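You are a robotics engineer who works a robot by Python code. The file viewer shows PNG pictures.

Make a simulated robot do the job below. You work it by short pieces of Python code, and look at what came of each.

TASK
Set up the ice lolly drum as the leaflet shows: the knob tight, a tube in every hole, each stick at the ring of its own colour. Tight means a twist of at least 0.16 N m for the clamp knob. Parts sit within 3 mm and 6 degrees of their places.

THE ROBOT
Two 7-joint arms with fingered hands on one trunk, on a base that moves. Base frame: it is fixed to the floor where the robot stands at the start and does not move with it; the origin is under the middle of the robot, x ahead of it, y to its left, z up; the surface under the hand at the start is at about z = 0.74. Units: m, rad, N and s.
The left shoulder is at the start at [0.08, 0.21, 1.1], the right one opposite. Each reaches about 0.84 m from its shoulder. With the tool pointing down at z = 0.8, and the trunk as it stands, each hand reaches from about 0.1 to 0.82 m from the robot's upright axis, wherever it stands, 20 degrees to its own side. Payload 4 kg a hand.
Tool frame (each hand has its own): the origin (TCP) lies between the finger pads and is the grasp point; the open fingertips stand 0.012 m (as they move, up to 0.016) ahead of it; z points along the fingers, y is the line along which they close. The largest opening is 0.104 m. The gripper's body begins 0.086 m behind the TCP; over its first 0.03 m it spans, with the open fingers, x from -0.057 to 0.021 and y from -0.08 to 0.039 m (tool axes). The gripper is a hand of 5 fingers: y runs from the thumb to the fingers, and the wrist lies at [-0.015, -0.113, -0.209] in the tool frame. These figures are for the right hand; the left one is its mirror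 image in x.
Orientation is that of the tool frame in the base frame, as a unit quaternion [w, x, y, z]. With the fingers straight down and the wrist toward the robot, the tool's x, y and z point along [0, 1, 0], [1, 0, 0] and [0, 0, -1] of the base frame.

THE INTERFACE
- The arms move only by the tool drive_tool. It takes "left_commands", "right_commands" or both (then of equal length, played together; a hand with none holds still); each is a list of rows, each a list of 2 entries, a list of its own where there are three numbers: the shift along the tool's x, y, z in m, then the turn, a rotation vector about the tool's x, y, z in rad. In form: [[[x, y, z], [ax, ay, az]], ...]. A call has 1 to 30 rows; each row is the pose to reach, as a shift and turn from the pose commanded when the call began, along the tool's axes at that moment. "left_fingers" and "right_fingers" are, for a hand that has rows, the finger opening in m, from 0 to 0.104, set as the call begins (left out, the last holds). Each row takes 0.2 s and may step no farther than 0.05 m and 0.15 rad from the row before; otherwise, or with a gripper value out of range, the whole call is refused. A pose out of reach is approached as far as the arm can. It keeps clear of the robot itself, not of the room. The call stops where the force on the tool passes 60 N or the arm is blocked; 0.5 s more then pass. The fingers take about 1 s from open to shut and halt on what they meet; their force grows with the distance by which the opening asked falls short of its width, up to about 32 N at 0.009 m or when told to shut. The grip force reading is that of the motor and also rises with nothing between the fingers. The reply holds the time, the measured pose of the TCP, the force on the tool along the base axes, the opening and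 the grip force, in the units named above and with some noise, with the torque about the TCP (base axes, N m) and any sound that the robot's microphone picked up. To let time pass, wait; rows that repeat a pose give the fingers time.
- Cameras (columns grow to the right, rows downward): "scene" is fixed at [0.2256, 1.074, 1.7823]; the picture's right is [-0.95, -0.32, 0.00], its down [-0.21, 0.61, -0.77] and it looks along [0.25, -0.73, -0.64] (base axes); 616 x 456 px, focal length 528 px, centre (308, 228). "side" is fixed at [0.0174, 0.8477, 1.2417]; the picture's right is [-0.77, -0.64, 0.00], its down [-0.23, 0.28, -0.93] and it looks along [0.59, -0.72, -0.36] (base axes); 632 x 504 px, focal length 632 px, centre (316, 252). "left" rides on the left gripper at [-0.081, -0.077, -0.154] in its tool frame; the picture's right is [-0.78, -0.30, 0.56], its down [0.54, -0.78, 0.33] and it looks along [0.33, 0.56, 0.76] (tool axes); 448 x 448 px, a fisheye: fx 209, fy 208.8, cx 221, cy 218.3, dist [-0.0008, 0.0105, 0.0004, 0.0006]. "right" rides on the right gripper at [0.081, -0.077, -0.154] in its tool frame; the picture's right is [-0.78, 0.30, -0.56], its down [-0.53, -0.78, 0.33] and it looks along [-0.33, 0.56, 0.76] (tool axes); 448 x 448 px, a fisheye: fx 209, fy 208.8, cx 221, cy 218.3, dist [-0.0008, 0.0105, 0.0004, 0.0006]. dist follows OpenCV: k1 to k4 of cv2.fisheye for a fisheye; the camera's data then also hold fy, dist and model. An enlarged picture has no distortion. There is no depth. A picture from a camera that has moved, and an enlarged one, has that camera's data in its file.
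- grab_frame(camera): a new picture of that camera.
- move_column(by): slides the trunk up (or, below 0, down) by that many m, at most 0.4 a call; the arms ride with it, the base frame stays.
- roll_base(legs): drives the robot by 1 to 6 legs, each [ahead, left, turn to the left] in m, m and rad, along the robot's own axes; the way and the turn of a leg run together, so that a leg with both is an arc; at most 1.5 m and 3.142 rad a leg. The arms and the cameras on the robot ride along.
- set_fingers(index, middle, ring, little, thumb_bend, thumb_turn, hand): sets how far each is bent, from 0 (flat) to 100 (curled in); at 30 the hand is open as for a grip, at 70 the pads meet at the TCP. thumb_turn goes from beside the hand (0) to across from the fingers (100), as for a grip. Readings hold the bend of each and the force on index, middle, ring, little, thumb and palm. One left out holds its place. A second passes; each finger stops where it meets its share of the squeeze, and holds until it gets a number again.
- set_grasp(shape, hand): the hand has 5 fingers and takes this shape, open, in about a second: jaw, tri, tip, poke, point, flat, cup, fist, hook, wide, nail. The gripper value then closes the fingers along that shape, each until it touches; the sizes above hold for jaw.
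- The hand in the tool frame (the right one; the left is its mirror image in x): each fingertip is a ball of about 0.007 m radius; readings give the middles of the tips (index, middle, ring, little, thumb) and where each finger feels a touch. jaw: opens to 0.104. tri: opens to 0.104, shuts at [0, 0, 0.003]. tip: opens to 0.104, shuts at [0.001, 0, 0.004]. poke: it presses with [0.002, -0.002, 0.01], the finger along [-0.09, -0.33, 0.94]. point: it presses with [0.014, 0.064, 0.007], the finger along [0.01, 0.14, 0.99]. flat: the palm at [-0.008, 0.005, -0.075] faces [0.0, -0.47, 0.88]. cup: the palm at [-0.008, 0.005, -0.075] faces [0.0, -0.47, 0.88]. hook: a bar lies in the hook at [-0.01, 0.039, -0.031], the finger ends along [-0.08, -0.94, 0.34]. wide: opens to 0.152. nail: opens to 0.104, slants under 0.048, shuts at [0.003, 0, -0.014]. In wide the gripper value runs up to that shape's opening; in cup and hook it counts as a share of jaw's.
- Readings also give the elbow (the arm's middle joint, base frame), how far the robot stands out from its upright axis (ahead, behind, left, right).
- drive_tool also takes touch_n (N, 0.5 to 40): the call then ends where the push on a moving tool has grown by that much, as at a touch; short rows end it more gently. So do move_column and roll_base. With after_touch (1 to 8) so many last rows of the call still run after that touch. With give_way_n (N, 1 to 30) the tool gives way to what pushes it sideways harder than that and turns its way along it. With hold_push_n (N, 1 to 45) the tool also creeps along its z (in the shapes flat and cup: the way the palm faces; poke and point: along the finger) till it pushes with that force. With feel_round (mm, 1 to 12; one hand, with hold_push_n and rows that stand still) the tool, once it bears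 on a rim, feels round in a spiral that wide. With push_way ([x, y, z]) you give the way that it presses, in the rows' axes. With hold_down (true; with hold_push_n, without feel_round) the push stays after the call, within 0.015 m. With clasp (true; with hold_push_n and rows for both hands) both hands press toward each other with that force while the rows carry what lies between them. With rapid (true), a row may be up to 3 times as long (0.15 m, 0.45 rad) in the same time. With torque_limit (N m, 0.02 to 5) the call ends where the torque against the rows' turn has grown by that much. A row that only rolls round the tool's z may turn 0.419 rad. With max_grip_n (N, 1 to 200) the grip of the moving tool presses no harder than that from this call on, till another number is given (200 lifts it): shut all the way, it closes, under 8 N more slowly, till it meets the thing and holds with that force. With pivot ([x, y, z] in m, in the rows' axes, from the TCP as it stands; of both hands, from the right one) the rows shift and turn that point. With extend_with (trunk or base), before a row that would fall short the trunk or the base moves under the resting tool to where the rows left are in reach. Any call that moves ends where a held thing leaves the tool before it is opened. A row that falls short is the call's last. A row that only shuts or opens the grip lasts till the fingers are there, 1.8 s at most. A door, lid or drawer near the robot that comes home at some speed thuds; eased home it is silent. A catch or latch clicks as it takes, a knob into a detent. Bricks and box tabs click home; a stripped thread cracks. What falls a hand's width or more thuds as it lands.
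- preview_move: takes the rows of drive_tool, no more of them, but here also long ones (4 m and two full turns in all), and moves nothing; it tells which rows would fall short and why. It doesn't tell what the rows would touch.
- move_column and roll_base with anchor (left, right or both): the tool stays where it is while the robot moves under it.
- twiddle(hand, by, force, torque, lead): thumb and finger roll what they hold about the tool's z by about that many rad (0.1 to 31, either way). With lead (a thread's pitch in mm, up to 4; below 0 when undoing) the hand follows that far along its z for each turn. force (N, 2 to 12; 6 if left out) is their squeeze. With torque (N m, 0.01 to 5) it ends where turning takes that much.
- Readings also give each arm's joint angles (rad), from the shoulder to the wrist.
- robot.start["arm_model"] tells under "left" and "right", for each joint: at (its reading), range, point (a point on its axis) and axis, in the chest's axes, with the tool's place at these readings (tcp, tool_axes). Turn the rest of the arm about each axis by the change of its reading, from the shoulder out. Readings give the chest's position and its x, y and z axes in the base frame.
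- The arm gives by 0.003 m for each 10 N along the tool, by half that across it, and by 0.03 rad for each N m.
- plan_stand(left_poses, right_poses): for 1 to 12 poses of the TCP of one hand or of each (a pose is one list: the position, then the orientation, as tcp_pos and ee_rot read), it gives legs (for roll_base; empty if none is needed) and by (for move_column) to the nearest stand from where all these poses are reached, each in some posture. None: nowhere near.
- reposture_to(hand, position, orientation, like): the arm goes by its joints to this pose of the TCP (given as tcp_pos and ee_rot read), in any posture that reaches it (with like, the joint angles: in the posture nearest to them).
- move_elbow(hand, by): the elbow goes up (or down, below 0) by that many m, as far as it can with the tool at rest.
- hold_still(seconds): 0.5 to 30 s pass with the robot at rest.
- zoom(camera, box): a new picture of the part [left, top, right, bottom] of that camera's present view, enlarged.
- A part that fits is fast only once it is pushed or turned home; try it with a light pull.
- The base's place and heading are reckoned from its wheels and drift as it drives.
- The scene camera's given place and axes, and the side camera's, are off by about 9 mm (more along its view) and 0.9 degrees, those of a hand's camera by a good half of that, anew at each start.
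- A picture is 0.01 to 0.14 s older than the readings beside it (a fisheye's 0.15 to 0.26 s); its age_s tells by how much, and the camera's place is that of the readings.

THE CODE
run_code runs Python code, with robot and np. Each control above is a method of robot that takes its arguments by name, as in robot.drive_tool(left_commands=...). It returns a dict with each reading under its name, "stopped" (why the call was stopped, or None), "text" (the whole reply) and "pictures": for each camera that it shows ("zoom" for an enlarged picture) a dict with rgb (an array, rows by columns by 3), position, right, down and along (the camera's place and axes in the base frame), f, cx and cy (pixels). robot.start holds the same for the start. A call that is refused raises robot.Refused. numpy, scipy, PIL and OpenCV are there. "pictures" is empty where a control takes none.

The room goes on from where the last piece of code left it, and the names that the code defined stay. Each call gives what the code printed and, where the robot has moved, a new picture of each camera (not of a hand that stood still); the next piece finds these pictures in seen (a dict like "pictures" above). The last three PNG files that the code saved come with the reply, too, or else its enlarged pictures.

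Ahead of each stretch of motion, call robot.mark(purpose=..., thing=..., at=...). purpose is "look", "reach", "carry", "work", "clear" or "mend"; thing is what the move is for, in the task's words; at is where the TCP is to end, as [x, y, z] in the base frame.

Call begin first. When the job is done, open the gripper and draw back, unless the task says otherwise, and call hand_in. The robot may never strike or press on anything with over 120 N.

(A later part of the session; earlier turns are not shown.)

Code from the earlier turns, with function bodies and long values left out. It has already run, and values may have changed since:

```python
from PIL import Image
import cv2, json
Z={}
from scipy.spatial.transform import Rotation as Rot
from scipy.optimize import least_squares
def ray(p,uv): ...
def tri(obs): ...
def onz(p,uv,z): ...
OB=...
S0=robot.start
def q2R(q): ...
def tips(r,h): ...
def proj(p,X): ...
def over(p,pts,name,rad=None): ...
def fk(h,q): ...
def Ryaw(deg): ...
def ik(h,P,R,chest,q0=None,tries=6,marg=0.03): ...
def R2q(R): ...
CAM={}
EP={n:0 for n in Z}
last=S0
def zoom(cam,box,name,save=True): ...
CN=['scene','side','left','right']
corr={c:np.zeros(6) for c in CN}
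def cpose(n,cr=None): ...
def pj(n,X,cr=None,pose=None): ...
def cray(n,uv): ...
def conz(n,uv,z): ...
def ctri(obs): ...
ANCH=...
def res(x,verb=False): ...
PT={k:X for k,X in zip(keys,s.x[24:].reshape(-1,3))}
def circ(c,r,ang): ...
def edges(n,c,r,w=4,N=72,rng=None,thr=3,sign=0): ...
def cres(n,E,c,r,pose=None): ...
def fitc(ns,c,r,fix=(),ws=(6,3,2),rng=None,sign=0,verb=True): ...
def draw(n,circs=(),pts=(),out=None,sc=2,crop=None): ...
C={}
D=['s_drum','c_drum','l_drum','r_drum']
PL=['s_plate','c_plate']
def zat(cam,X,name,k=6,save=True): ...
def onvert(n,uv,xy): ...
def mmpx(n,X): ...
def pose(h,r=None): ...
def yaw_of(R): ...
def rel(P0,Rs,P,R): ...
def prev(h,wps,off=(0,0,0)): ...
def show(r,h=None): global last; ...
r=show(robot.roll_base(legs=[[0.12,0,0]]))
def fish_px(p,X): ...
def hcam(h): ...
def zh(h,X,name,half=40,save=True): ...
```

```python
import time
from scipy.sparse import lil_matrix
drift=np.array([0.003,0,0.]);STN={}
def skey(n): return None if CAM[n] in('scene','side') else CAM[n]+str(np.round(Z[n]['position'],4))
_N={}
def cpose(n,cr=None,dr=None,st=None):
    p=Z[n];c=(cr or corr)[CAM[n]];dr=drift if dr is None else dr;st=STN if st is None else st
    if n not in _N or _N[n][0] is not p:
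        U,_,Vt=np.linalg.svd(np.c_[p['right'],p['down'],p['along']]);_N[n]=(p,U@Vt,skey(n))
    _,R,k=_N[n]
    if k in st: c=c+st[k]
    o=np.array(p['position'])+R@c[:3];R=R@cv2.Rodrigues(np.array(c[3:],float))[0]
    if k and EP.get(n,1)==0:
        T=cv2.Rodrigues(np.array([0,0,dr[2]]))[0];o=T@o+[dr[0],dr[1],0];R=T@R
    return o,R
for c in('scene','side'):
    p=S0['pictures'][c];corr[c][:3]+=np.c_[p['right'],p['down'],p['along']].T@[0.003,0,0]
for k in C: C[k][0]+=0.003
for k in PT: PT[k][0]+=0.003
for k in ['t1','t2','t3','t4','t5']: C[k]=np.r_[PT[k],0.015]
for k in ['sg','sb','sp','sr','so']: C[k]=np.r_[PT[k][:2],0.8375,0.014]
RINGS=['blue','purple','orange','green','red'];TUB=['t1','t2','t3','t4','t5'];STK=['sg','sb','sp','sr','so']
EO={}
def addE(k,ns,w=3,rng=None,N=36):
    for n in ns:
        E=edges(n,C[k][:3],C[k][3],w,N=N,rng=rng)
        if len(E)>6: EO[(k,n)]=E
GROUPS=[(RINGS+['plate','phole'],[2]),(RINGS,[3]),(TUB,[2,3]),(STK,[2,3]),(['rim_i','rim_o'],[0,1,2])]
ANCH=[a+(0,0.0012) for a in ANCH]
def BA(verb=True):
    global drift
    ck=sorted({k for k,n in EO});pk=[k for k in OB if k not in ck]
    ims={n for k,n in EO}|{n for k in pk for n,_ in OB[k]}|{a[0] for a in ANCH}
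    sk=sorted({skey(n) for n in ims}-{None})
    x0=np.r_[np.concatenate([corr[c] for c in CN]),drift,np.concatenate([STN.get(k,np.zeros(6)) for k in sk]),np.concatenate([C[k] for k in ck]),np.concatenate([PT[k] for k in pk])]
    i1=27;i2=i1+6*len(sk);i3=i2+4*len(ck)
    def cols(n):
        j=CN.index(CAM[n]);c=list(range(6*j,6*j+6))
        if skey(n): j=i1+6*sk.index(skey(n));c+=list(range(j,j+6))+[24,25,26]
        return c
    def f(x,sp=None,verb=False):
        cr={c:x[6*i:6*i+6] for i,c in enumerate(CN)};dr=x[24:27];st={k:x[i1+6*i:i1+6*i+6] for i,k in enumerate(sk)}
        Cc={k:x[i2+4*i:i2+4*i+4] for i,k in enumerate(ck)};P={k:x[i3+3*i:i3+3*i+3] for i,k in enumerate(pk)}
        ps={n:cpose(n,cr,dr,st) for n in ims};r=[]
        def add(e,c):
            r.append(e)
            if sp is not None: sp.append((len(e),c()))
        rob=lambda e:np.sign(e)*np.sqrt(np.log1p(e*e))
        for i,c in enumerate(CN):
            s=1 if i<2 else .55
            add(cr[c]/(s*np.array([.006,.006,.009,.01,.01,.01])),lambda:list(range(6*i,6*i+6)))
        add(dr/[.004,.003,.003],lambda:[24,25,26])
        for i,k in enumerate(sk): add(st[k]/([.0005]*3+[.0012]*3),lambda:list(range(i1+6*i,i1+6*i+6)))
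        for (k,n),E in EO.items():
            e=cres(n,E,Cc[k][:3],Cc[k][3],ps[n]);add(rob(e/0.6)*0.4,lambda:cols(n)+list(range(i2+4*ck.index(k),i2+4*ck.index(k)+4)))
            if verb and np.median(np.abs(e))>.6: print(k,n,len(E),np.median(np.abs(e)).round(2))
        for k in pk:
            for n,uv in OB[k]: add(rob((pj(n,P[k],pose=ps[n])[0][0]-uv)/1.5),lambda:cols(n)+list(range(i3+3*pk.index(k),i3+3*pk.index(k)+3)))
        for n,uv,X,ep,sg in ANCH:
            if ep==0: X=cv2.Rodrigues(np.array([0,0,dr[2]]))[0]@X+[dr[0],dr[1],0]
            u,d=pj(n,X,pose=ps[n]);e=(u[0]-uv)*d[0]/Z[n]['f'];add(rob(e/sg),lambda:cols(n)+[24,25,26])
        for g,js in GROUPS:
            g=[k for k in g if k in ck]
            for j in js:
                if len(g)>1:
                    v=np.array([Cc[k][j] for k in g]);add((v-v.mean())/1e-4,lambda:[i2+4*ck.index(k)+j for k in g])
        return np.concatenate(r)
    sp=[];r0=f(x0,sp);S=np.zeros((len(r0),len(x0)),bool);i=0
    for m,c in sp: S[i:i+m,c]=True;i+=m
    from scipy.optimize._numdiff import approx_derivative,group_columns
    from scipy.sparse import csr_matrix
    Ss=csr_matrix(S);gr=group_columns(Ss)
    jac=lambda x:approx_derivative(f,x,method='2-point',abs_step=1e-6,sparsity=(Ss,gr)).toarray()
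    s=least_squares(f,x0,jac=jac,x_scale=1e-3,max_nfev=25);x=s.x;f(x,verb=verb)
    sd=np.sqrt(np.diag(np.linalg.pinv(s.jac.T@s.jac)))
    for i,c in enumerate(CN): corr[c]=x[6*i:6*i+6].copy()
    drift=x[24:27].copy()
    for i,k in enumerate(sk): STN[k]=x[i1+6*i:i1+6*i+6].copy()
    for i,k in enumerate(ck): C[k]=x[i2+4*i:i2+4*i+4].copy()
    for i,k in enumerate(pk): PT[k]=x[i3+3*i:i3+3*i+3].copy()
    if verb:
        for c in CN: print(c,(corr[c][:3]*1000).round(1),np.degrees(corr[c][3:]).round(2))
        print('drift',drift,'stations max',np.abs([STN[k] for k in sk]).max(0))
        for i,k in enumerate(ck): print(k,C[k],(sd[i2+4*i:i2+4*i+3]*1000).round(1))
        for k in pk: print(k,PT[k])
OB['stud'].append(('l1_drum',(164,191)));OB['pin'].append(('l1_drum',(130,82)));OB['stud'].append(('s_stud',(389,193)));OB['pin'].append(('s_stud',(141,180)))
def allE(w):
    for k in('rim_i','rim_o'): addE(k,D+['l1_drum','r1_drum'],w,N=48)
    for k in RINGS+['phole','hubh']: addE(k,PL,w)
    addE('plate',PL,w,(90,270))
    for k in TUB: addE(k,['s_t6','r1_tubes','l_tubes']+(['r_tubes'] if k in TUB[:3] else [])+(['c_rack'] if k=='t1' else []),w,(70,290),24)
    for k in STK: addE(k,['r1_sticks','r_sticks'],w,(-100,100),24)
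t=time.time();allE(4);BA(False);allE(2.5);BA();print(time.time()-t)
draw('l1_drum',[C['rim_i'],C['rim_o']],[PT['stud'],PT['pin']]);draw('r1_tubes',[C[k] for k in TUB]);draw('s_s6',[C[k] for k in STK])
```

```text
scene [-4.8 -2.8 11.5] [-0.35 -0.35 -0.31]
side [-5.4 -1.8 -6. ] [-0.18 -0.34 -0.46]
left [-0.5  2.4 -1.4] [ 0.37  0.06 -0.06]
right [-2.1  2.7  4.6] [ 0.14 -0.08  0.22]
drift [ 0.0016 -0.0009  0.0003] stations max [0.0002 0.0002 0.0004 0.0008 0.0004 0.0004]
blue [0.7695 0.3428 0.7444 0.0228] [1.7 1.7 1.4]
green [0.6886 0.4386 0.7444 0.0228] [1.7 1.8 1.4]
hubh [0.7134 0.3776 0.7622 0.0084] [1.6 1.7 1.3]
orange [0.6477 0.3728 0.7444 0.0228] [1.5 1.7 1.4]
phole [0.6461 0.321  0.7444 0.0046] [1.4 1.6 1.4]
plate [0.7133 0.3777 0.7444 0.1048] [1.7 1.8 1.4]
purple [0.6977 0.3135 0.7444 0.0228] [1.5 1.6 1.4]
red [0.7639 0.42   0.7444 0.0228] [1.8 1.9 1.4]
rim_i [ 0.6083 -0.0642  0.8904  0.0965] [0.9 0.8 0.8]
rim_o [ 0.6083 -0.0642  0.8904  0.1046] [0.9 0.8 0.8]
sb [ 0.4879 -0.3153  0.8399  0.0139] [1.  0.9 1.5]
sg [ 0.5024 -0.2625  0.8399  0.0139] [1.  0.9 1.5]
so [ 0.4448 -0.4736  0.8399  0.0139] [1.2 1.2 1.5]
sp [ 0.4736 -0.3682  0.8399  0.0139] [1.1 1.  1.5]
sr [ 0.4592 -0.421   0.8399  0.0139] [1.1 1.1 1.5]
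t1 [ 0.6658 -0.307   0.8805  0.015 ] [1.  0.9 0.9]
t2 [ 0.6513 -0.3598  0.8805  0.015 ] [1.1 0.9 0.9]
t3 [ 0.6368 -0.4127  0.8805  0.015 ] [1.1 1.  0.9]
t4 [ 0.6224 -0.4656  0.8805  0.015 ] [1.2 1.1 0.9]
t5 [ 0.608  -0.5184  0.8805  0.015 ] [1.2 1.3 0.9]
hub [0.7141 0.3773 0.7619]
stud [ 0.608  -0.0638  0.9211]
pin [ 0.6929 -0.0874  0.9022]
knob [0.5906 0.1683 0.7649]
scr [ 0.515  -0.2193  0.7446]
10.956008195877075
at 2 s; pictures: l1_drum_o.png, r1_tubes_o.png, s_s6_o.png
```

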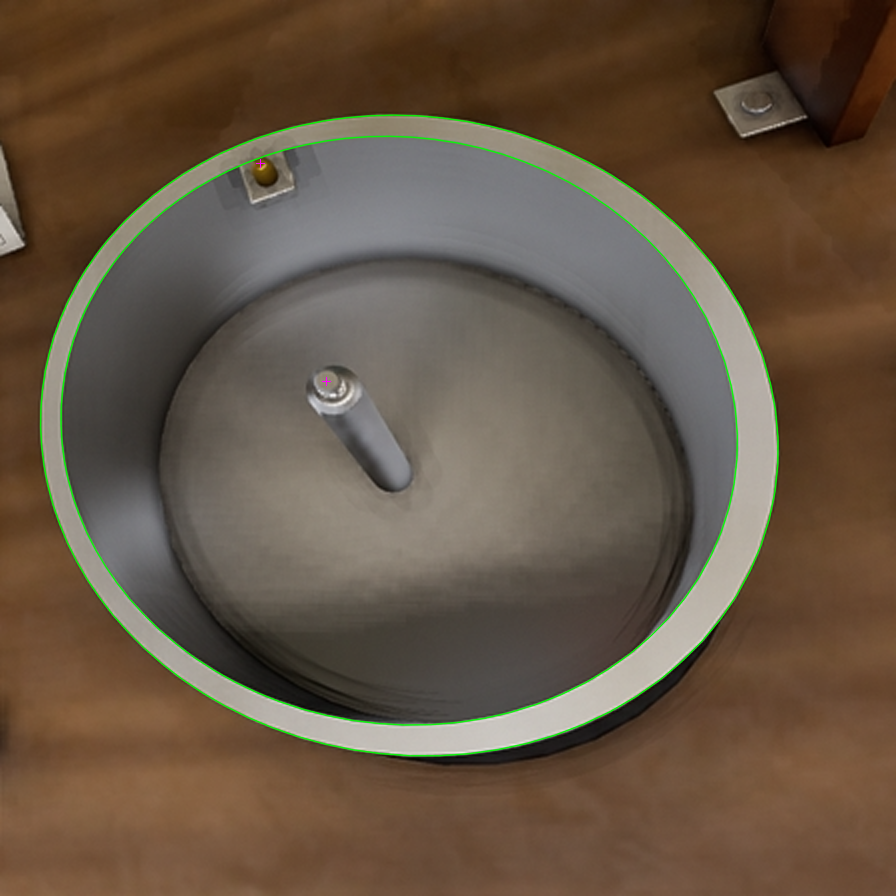

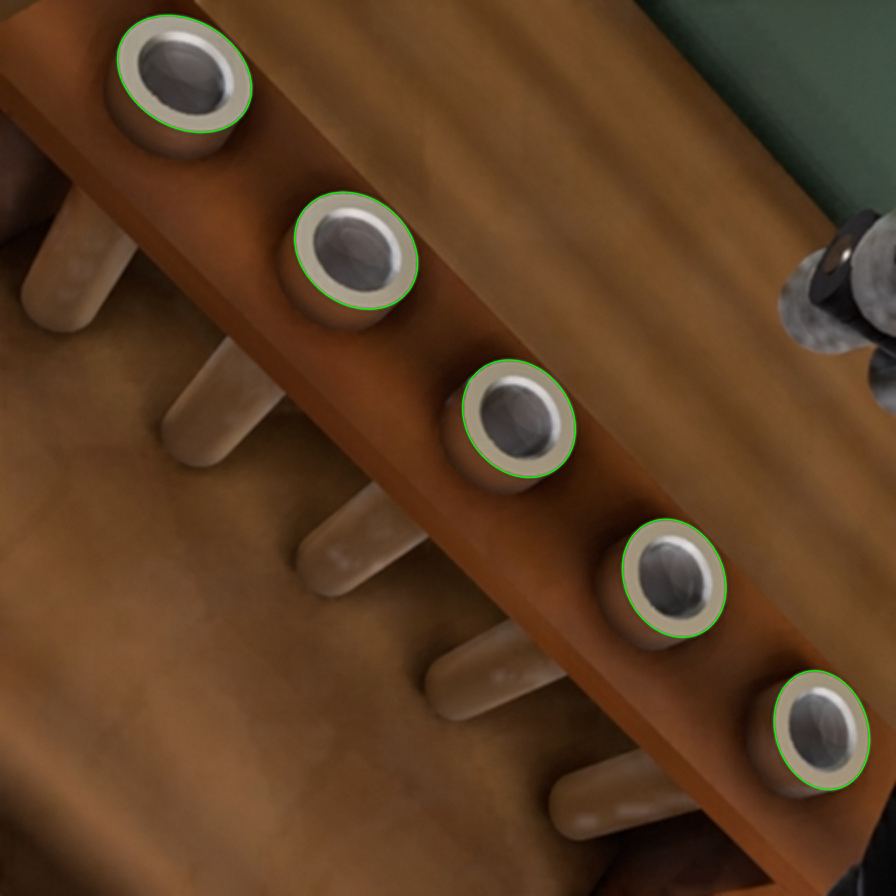

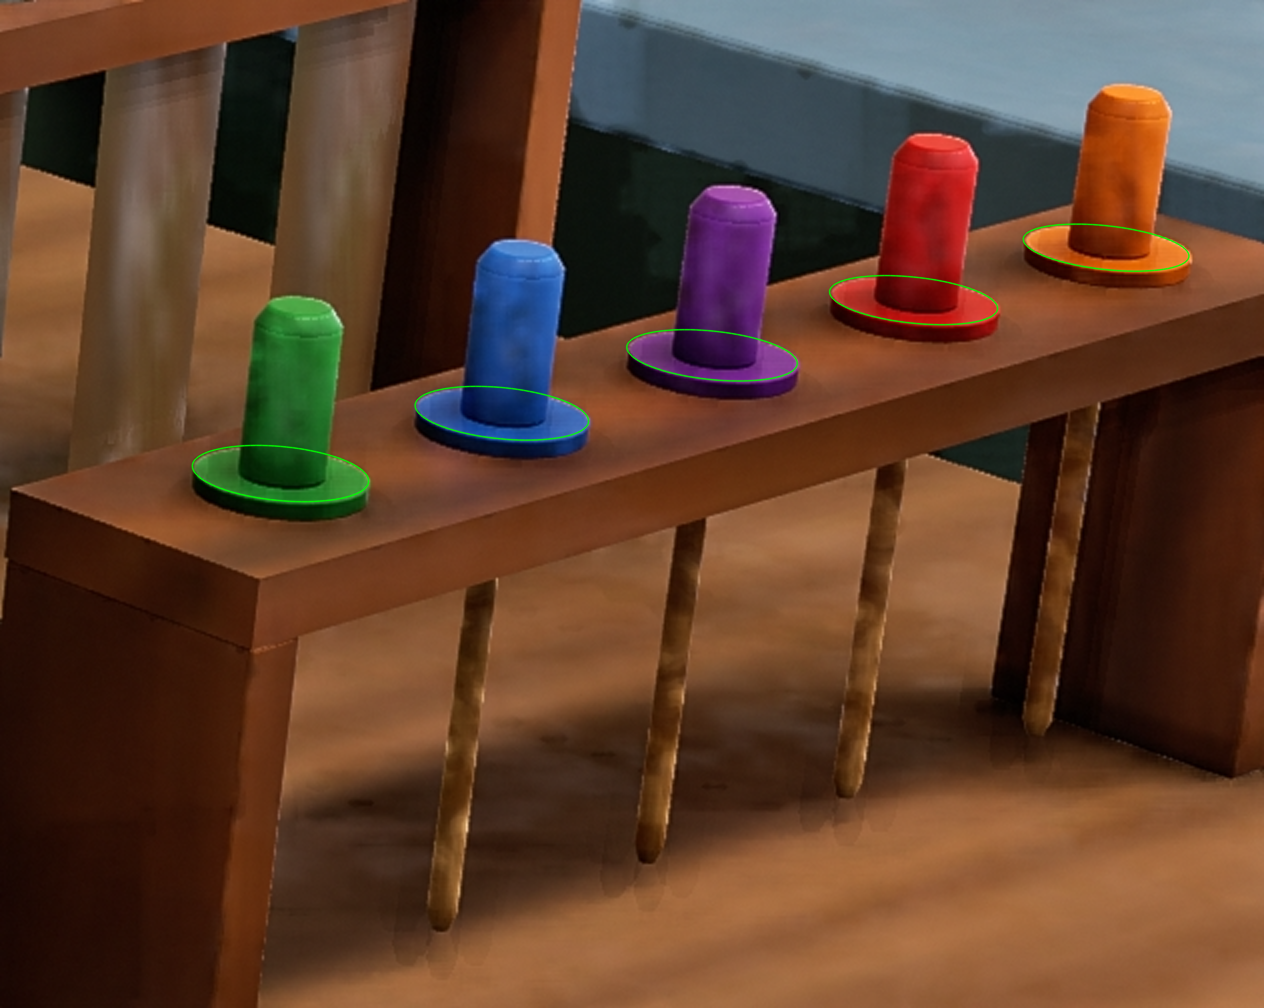

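```python
from scipy.spatial.transform import Slerp
def path(h,wps,v=0.04,w=0.12,rnd=0.03,ease=True,start=None):
    """rows through waypoints (P, yaw or R), corners rounded, eased at both ends"""
    P0,Rs=start or pose(h);Ps=[P0]+[np.array(a,float) for a,_ in wps];Rr=[Rs]+[Ryaw(b) if np.isscalar(b) else b for _,b in wps]
    d=[max(np.linalg.norm(Ps[i+1]-Ps[i])/v,Rot.from_matrix(Rr[i].T@Rr[i+1]).magnitude()/w,1e-3) for i in range(len(wps))]
    T=np.r_[0,np.cumsum(d)];sl=Slerp(T,Rot.from_matrix(np.array(Rr)));Pa=np.array(Ps)
    n=int(np.ceil(T[-1]+(1.0 if ease and T[-1]>1 else 0)))
    sp=np.ones(n)
    if ease and n>2: sp[0]=.55;sp[-1]=.45
    s=np.cumsum(sp)/sp.sum()*T[-1];out=[]
    for t in s:
        k=min(rnd/v,t,T[-1]-t);tt=np.clip(t+np.linspace(-k,k,9),0,T[-1])
        out.append((np.array([np.interp(tt,T,Pa[:,j]).mean() for j in range(3)]),sl(tt).mean().as_matrix()))
    return out
def rows_of(h,pts,start=None):
    P0,Rs=start or pose(h);return [rel(P0,Rs,P,R) for P,R in pts]
def go(h,wps,fingers=None,v=0.04,w=0.12,rnd=0.03,hold=0,check=True,ease=True,**kw):
    pts=path(h,wps,v,w,rnd,ease);pts+= [pts[-1]]*hold;rows=rows_of(h,pts)
    if check:
        t=robot.preview_move(**{h+'_commands':rows})['text']
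        if 'every row is in reach' not in t: print(t);raise RuntimeError('not in reach')
    a={h+'_commands':rows};a.update(kw)
    if fingers is not None: a[h+'_fingers']=fingers
    return show(robot.drive_tool(**a),h)
HUB=C['hubh'][:3].copy();Y0=-60
robot.mark(purpose='reach',thing='plate of the ice lolly drum (by its hub)',at=[float(HUB[0]),float(HUB[1]),0.761])
r=show(robot.set_grasp(shape='tri',hand='left'),'left');print(r['left_fingertips'])
r=go('left',[([0.67,0.27,0.98],-42),([HUB[0],HUB[1],0.86],Y0),([HUB[0],HUB[1],0.81],Y0)],fingers=0.062)
print(r['left_fingertips'],r['left_joint angles'],r['left_elbow'])
```

```text
t 2.8 stopped None
left [0.5842 0.0168 1.1062] yaw -0.1 tilt [-0.16  0.16] F [0.1, -0.6, 1.0] M [-0.02, 0.0, -0.04] w 0.102 gf 0.0 ff [0.1, 0.0, 0.0, 0.0, 0.0, 0.1]
[[-0.0076, 0.0586, 0.0032], [0.0082, 0.0594, 0.0038], [0.0247, -0.0071, -0.0524], [0.0375, -0.0085, -0.0569], [0.0, -0.0591, 0.0019]]
t 6.5 stopped None
left [0.7116 0.3783 0.8106] yaw -60.0 tilt [ 0.17 -0.19] F [0.2, 0.0, 0.3] M [-0.03, 0.0, 0.04] w 0.061 gf 0.0 ff [0.0, 0.0, 0.0, 0.0, 0.0, 0.0]
["left joints allow a turn about the tool's z of: [0.524, -3.491]"]
[[-0.0088, 0.0374, 0.0047], [0.0087, 0.0382, 0.0037], [0.0254, -0.0072, -0.0548], [0.0354, -0.0081, -0.0627], [-0.0006, -0.038, 0.0029]] [0.162, 1.45, 1.662, 0.744, -0.955, -1.676, -1.974] [0.4998, 0.2393, 1.0664]
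at 7 s; pictures: scene, left, side
```

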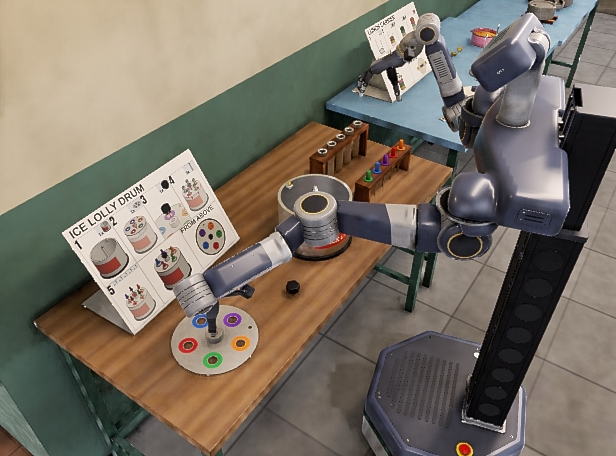

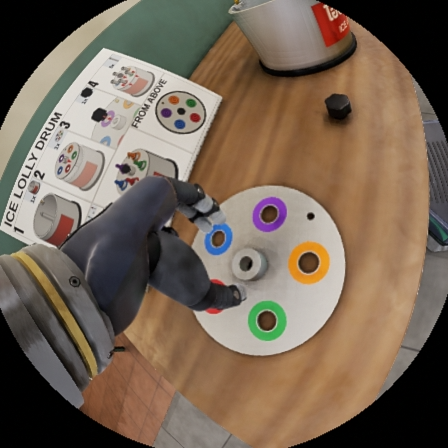

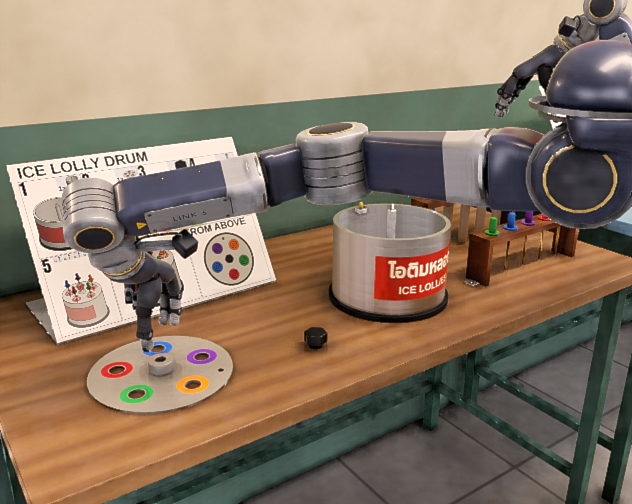

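```python
zh('left',[HUB[0]-0.005,HUB[1],0.745],'l2_plate',80,False);zh('left',PT['knob'],'l2_knob',25,False)
T2=tips(last,'left')
zat('side',[0.712,0.378,0.80],'s2_tips',6,False);zat('scene',[0.712,0.378,0.80],'c2_tips',6,False)
def drawt(n,T,circs=(),pts=(),sc=2,out=None):
    draw(n,circs,pts,sc=sc,out=out);fn=(out or n+'_o')+'.png';im=np.array(Image.open(fn))
    for X in T:
        u,d=pj(n,X);u=u[0]*sc
        if np.abs(u).max()<1e4: cv2.circle(im,(int(u[0]*16),int(u[1]*16)),int(0.007*Z[n]['f']/d[0]*sc*16),(0,255,255),1,cv2.LINE_AA,4)
    Image.fromarray(im).save(fn)
drawt('l2_plate',T2[[0,1,4]],[C[k] for k in RINGS+['hubh','phole','plate']]);drawt('s2_tips',T2[[0,1,4]],[C['hubh']]);drawt('c2_tips',T2[[0,1,4]],[C['hubh']])
print(Z['l2_plate']['position'],hcam('left')['position'])
```

```text
[0.6041 0.405  0.9645] [0.603  0.4057 0.963 ]
at 7 s; pictures: l2_plate_o.png, s2_tips_o.png, c2_tips_o.png
```

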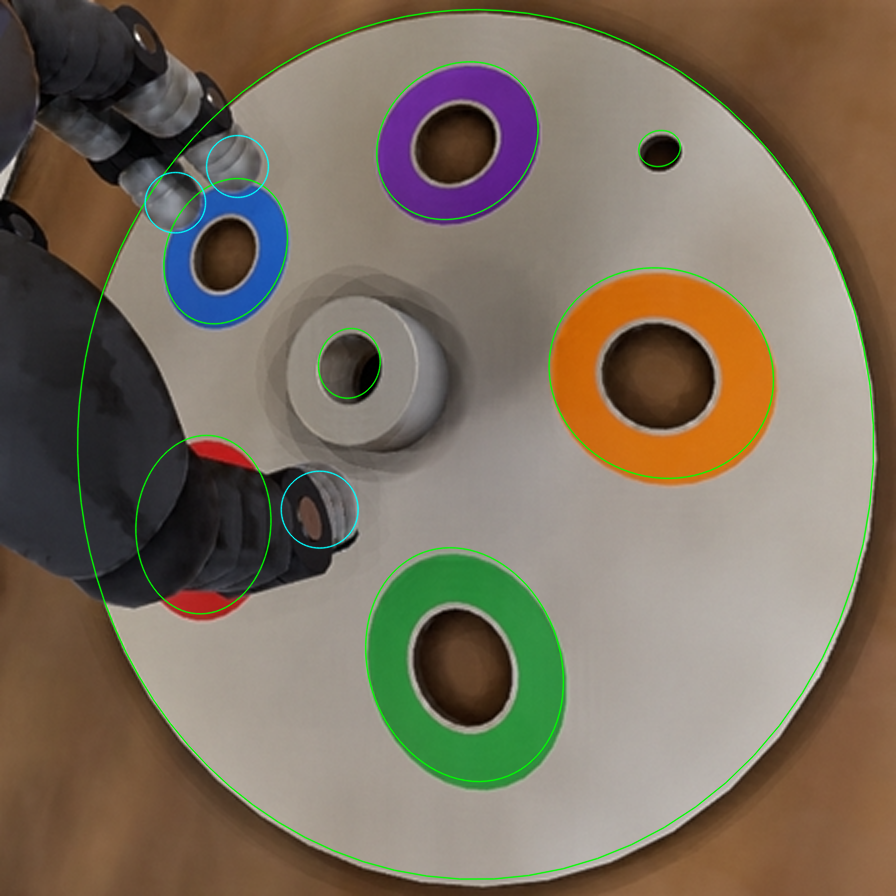

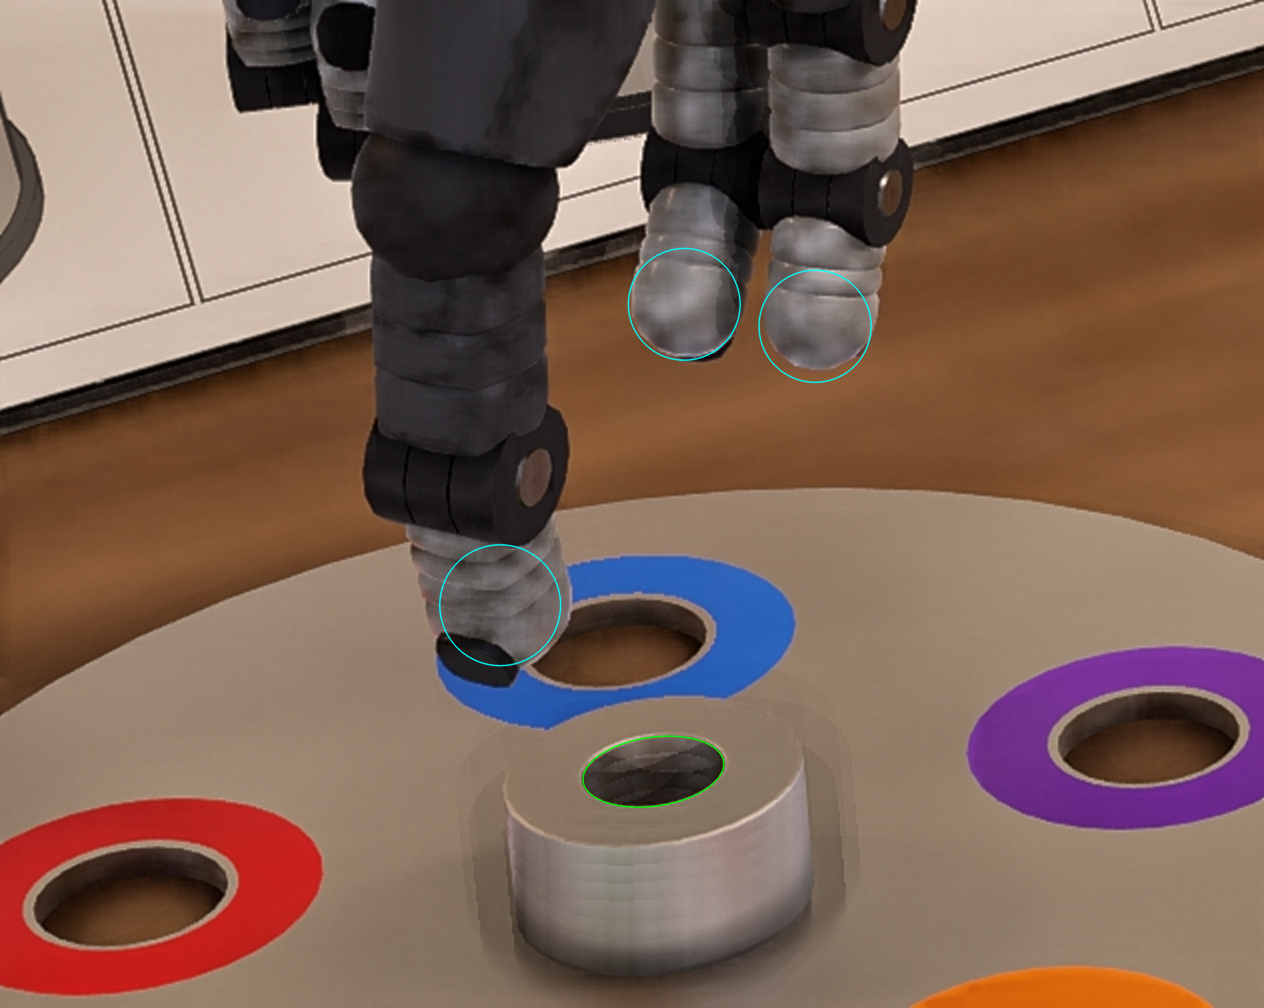

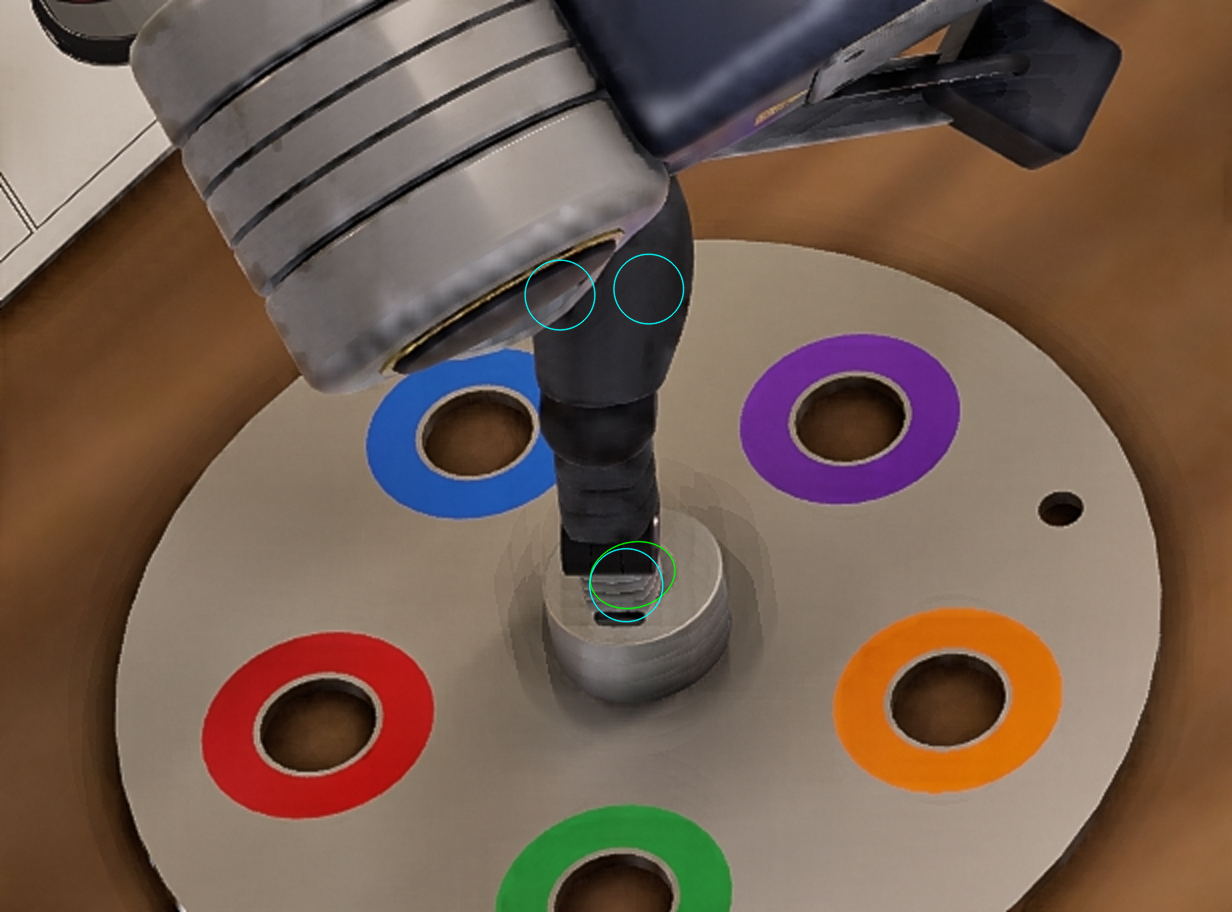

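```python
for k in ['purple','orange','green','phole','hubh']: addE(k,['l2_plate'],4)
addE('blue',['l2_plate'],4,(-90,90))
ANCH+= [('s2_tips',(344,151),T2[1],1,0.001),('s2_tips',(410,157),T2[0],1,0.001)]
draw('l2_knob',[np.r_[PT['knob'],0.0188]],[PT['knob']])
BA(False)
for k in ['purple','orange','green','phole','hubh']: addE(k,['l2_plate'],2)
BA()
```

```text
scene [-4.3 -2.5  9.8] [-0.35 -0.37 -0.36]
side [-5.  -1.5 -7.4] [-0.19 -0.38 -0.47]
left [-0.6  2.3 -1.2] [ 0.37  0.06 -0.04]
right [-2.   2.8  4.8] [ 0.16 -0.08  0.21]
drift [ 0.0015 -0.001   0.0007] stations max [0.0002 0.0003 0.0004 0.0007 0.0005 0.0007]
blue [0.7692 0.3438 0.7441 0.0228] [0.8 0.7 0.8]
green [0.6883 0.4397 0.7441 0.0228] [0.8 0.7 0.8]
hubh [0.7131 0.3786 0.7618 0.0084] [0.8 0.7 0.8]
orange [0.6474 0.3738 0.7441 0.0228] [0.8 0.6 0.8]
phole [0.6459 0.3219 0.7441 0.0046] [0.7 0.7 0.8]
plate [0.713  0.3788 0.7441 0.1049] [0.8 0.7 0.8]
purple [0.6974 0.3145 0.7441 0.0228] [0.8 0.6 0.8]
red [0.7636 0.4212 0.7441 0.0228] [0.9 0.7 0.8]
rim_i [ 0.6085 -0.064   0.89    0.0966] [0.6 0.7 0.5]
rim_o [ 0.6085 -0.064   0.89    0.1047] [0.6 0.7 0.5]
sb [ 0.4881 -0.3154  0.8395  0.0139] [1.  0.9 1.3]
sg [ 0.5026 -0.2626  0.8395  0.0139] [0.9 0.9 1.3]
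so [ 0.445  -0.4738  0.8395  0.0139] [1.1 1.1 1.3]
sp [ 0.4739 -0.3683  0.8395  0.0139] [1.  0.9 1.3]
sr [ 0.4595 -0.4212  0.8395  0.0139] [1.1 1.  1.3]
t1 [ 0.6662 -0.307   0.8801  0.015 ] [0.9 0.8 0.6]
t2 [ 0.6517 -0.3599  0.8801  0.015 ] [1.  0.9 0.6]
t3 [ 0.6372 -0.4127  0.8801  0.015 ] [1.  0.9 0.6]
t4 [ 0.6229 -0.4657  0.8801  0.015 ] [1.1 1.  0.6]
t5 [ 0.6085 -0.5186  0.8801  0.015 ] [1.1 1.1 0.6]
hub [0.7138 0.3784 0.7616]
stud [ 0.6082 -0.0636  0.9207]
pin [ 0.6932 -0.0872  0.9018]
knob [0.5905 0.1688 0.7644]
scr [ 0.5152 -0.2194  0.744 ]
at 7 s; pictures: l2_knob_o.png
```

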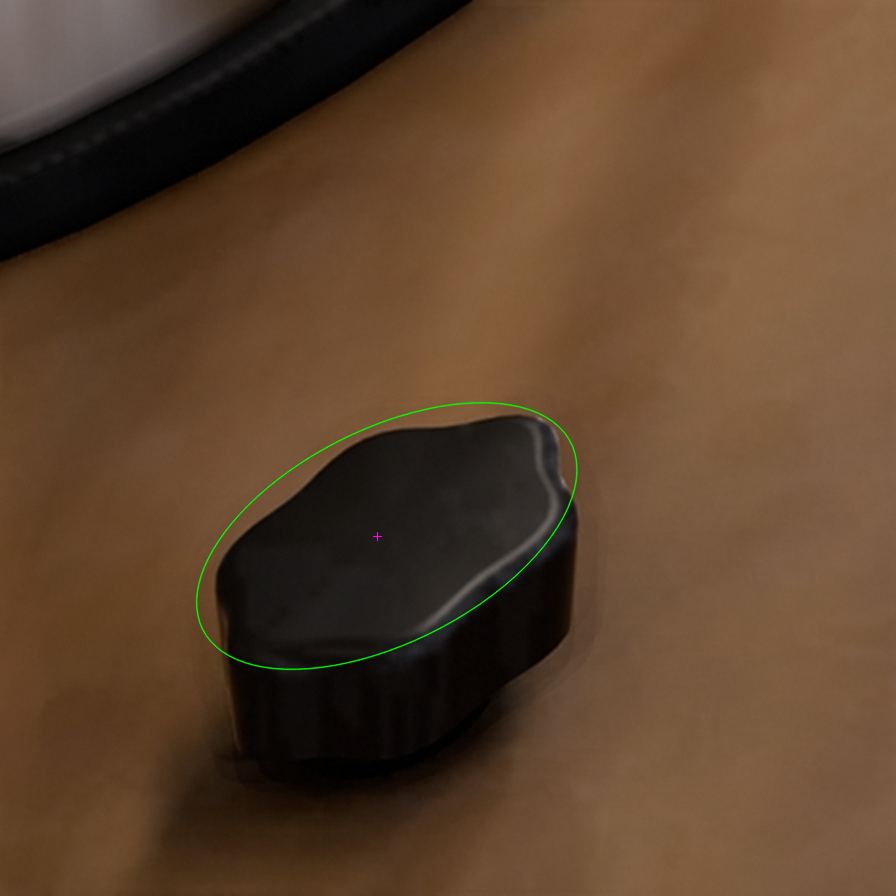

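```python
HUB=C['hubh'][:3].copy()
last['left_tcp_pos']=[0.7123,0.3779,0.8110]
r=go('left',[([HUB[0],HUB[1],0.7575],Y0)],v=0.018)
def grip(h,w,n=1,**kw):
    a={h+'_commands':[[[0,0,0],[0,0,0]]]*n,h+'_fingers':w};a.update(kw);r=show(robot.drive_tool(**a),h);print(r[h+'_fingertips'][:2],r[h+'_fingertips'][4]);return r
if r['stopped'] is None and abs(r['left_contact_force'][2])<3: r=grip('left',0.0,max_grip_n=25)
print(r['text'])
zh('left',[HUB[0]-0.005,HUB[1],0.745],'l3_plate',100,False);zat('side',[0.712,0.378,0.76],'s3',5,False)
drawt('l3_plate',tips(last,'left')[[0,1,4]],[C[k] for k in RINGS+['hubh','phole','plate']]);drawt('s3',tips(last,'left')[[0,1,4]],[C[k] for k in RINGS+['hubh','phole']])
```

```text
t 7.8 stopped None
left [0.7127 0.3798 0.756 ] yaw -60.1 tilt [0. 0.] F [0.0, -0.7, -0.4] M [0.0, 0.01, 0.02] w 0.061 gf 0.0 ff [0.0, 0.3, 0.1, 0.0, 0.1, 0.0]
["left joints allow a turn about the tool's z of: [0.349, -1.745]"]
t 9.5 stopped None
left [0.7124 0.3799 0.7559] yaw -60.1 tilt [0. 0.] F [-0.4, 0.4, 0.4] M [-0.03, 0.01, -0.05] w 0.0293 gf 25.5 ff [7.8, 7.5, 0.0, 0.1, 15.7, 0.0]
["left joints allow a turn about the tool's z of: [0.349, -1.745]"]
[[-0.0092, 0.0197, 0.0041], [0.0091, 0.0209, 0.0039]] [-0.0006, -0.0237, 0.0029]
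t: 9.5
left_tcp_pos: [0.7124, 0.3799, 0.7559]
left_ee_rot: [0.0, 0.966, 0.258, 0.0]
left_contact_force: [-0.4, 0.4, 0.4]
left_mean force: [0.13, -0.14, 0.36]
left_moment: [-0.03, 0.01, -0.05]
left_gripper_width: 0.0293
left_gripper_force: 25.5
left_shape: tri
left_bend: [60.0, 60.0, 96.0, 97.0, 58.0, 100.0]
left_finger forces: [7.8, 7.5, 0.0, 0.1, 15.7, 0.0]
left_fingertips: [[-0.0092, 0.0197, 0.0041], [0.0091, 0.0209, 0.0039], [0.025, -0.0069, -0.0576], [0.0374, -0.0077, -0.0635], [-0.0006, -0.0237, 0.0029]]
left_touch: [[-0.0062, 0.0161, 0.0041], [0.0083, 0.0157, 0.0037], -, -, [0.0, -0.0183, 0.0027]]
left_joint angles: [0.202, 1.349, 1.667, 0.651, -0.908, -1.585, -1.988]
left_elbow: [0.4971, 0.2504, 1.0337]
right_tcp_pos: [0.5186, -0.4076, 1.0474]
right_ee_rot: [-0.001, 0.708, 0.706, 0.0]
right_contact_force: [-0.1, 0.4, -0.4]
right_mean force: [0.05, 0.09, 0.0]
right_moment: [-0.07, -0.03, 0.01]
right_gripper_width: 0.1036
right_gripper_force: 0.1
right_shape: jaw
right_bend: [30.0, 30.0, 30.0, 30.0, 30.0, 97.0]
right_finger forces: [0.0, 0.0, 0.0, 0.0, 0.0, 0.0]
right_fingertips: [[0.0061, 0.0573, 0.0035], [-0.0105, 0.0588, 0.0038], [-0.0278, 0.0598, -0.0005], [-0.0426, 0.0576, -0.0191], [0.0, -0.0587, 0.0023]]
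right_joint angles: [1.276, 1.265, -0.513, 1.84, 1.229, -2.016, 0.154]
right_elbow: [0.2735, -0.4835, 0.9954]
left joints allow a turn about the tool's z of: [0.349, -1.745]
trunk travel left (down, up): [-0.475, 0.365]
robot x, y, heading: [0.1259, -0.0004, -0.0]
stands out: [0.655, 0.27, 0.545, 0.547]
chest position: [0.1251, -0.0012, 1.0987]
chest axes: [[1.0, 0.0, -0.0027], [0.0, 1.0, 0.0004], [0.0027, -0.0004, 1.0]]
at 9 s; pictures: scene, left, side, l3_plate_o.png, s3_o.png
```

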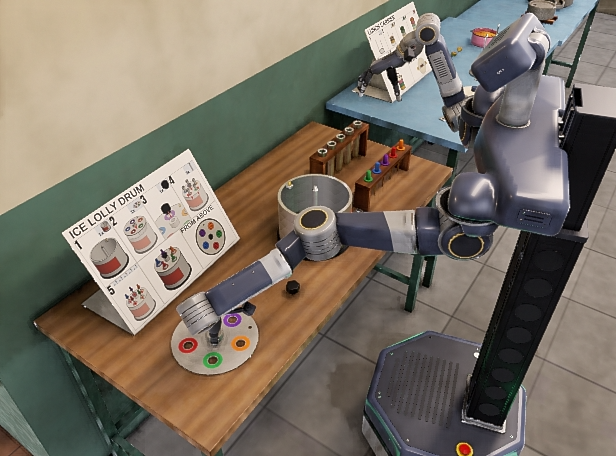

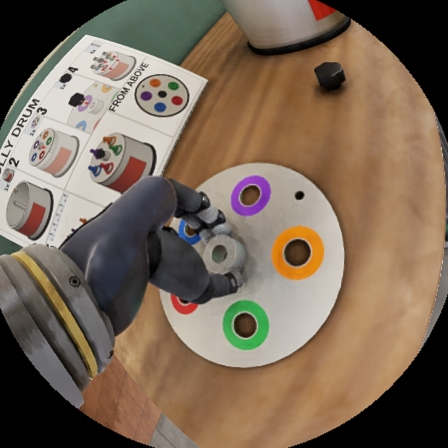

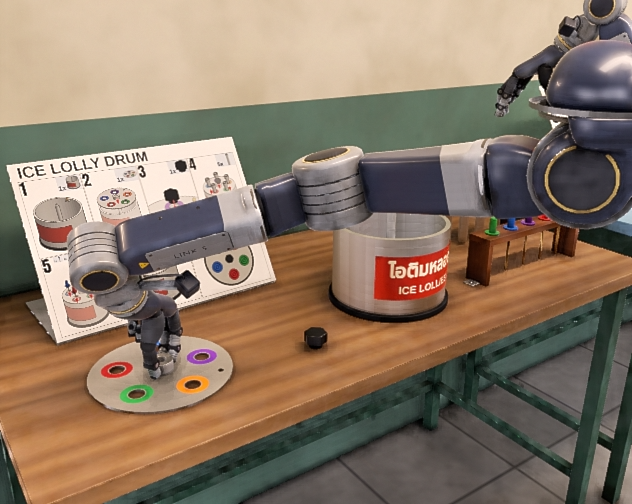

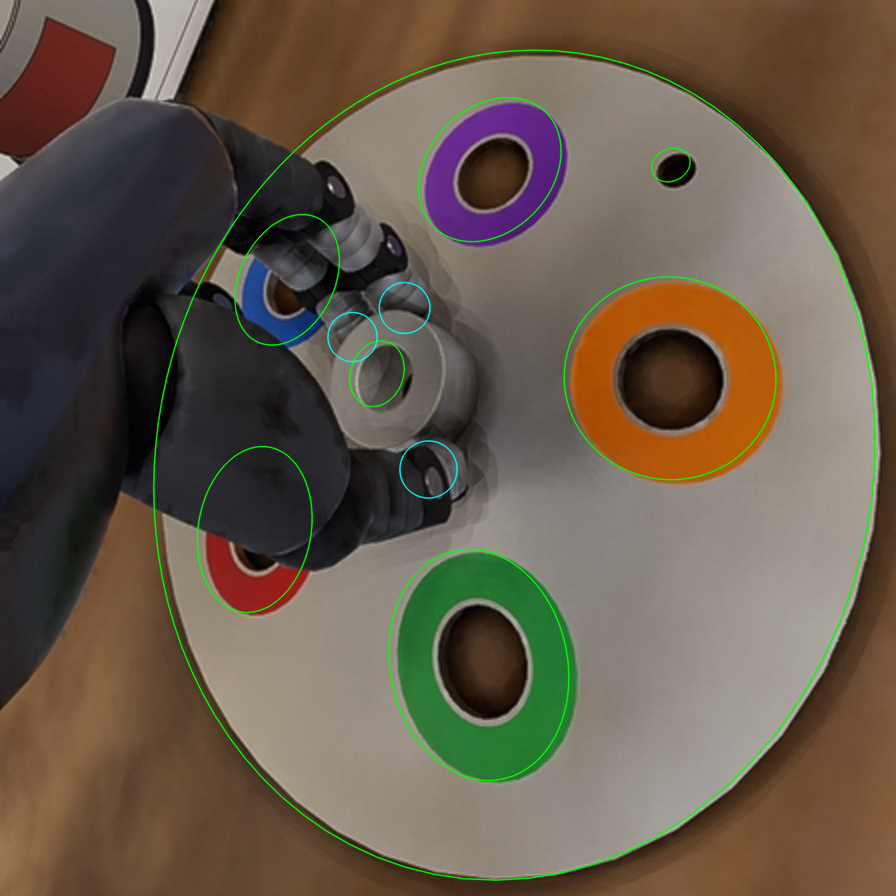

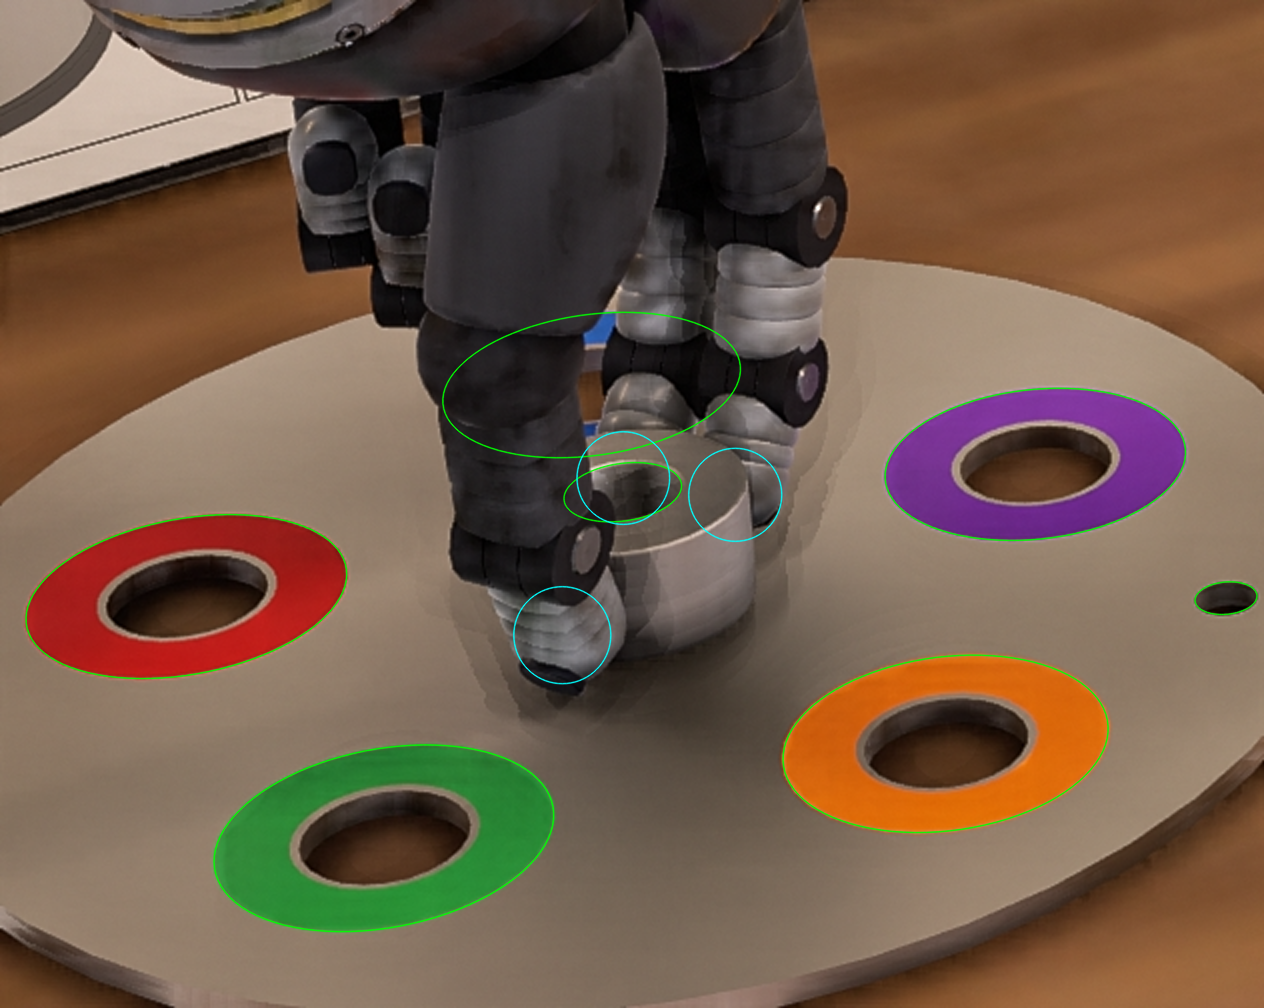

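```python
for k in ['purple','orange','green','phole']: addE(k,['l3_plate'],5)
DR=C['rim_i'][:3].copy();Y1=64.4
Pg,Rg=pose('left');off_t=Rg.T@(np.r_[HUB[:2],Pg[2]]-Pg);off_t=np.array([0,0.0005,0])+0*off_t
tgt=np.r_[DR[:2],0.948]-Ryaw(Y1)@off_t
robot.mark(purpose='carry',thing='plate onto the drum',at=[float(DR[0]),float(DR[1]),0.906])
r=go('left',[([Pg[0],Pg[1],0.79],Y0),([0.68,0.26,0.93],-20),([0.65,0.14,0.965],15),([tgt[0],tgt[1],0.962],Y1),(tgt,Y1)],v=0.035,w=0.11,rnd=0.025)
print(r['left_joint angles'],r['left_elbow'],r['left_fingertips'])
```

```text
t 14.6 stopped None
left [ 0.6109 -0.0656  0.9476] yaw 64.5 tilt [-0.4   0.32] F [-0.1, 0.1, -3.7] M [0.03, -0.03, -0.04] w 0.0241 gf 24.2 ff [11.6, 11.3, 0.0, 0.0, 23.0, 0.1]
["left joints allow a turn about the tool's z of: [1.222, -0.524]"]
[-1.279, 1.494, 1.173, 0.991, -1.936, -1.742, 1.316] [0.2714, -0.079, 1.067] [[-0.0092, 0.0189, 0.0045], [0.0084, 0.0201, 0.0042], [0.0246, -0.005, -0.0646], [0.0372, -0.0063, -0.0702], [-0.0011, -0.0227, 0.0027]]
at 15 s; pictures: scene, left, side
```

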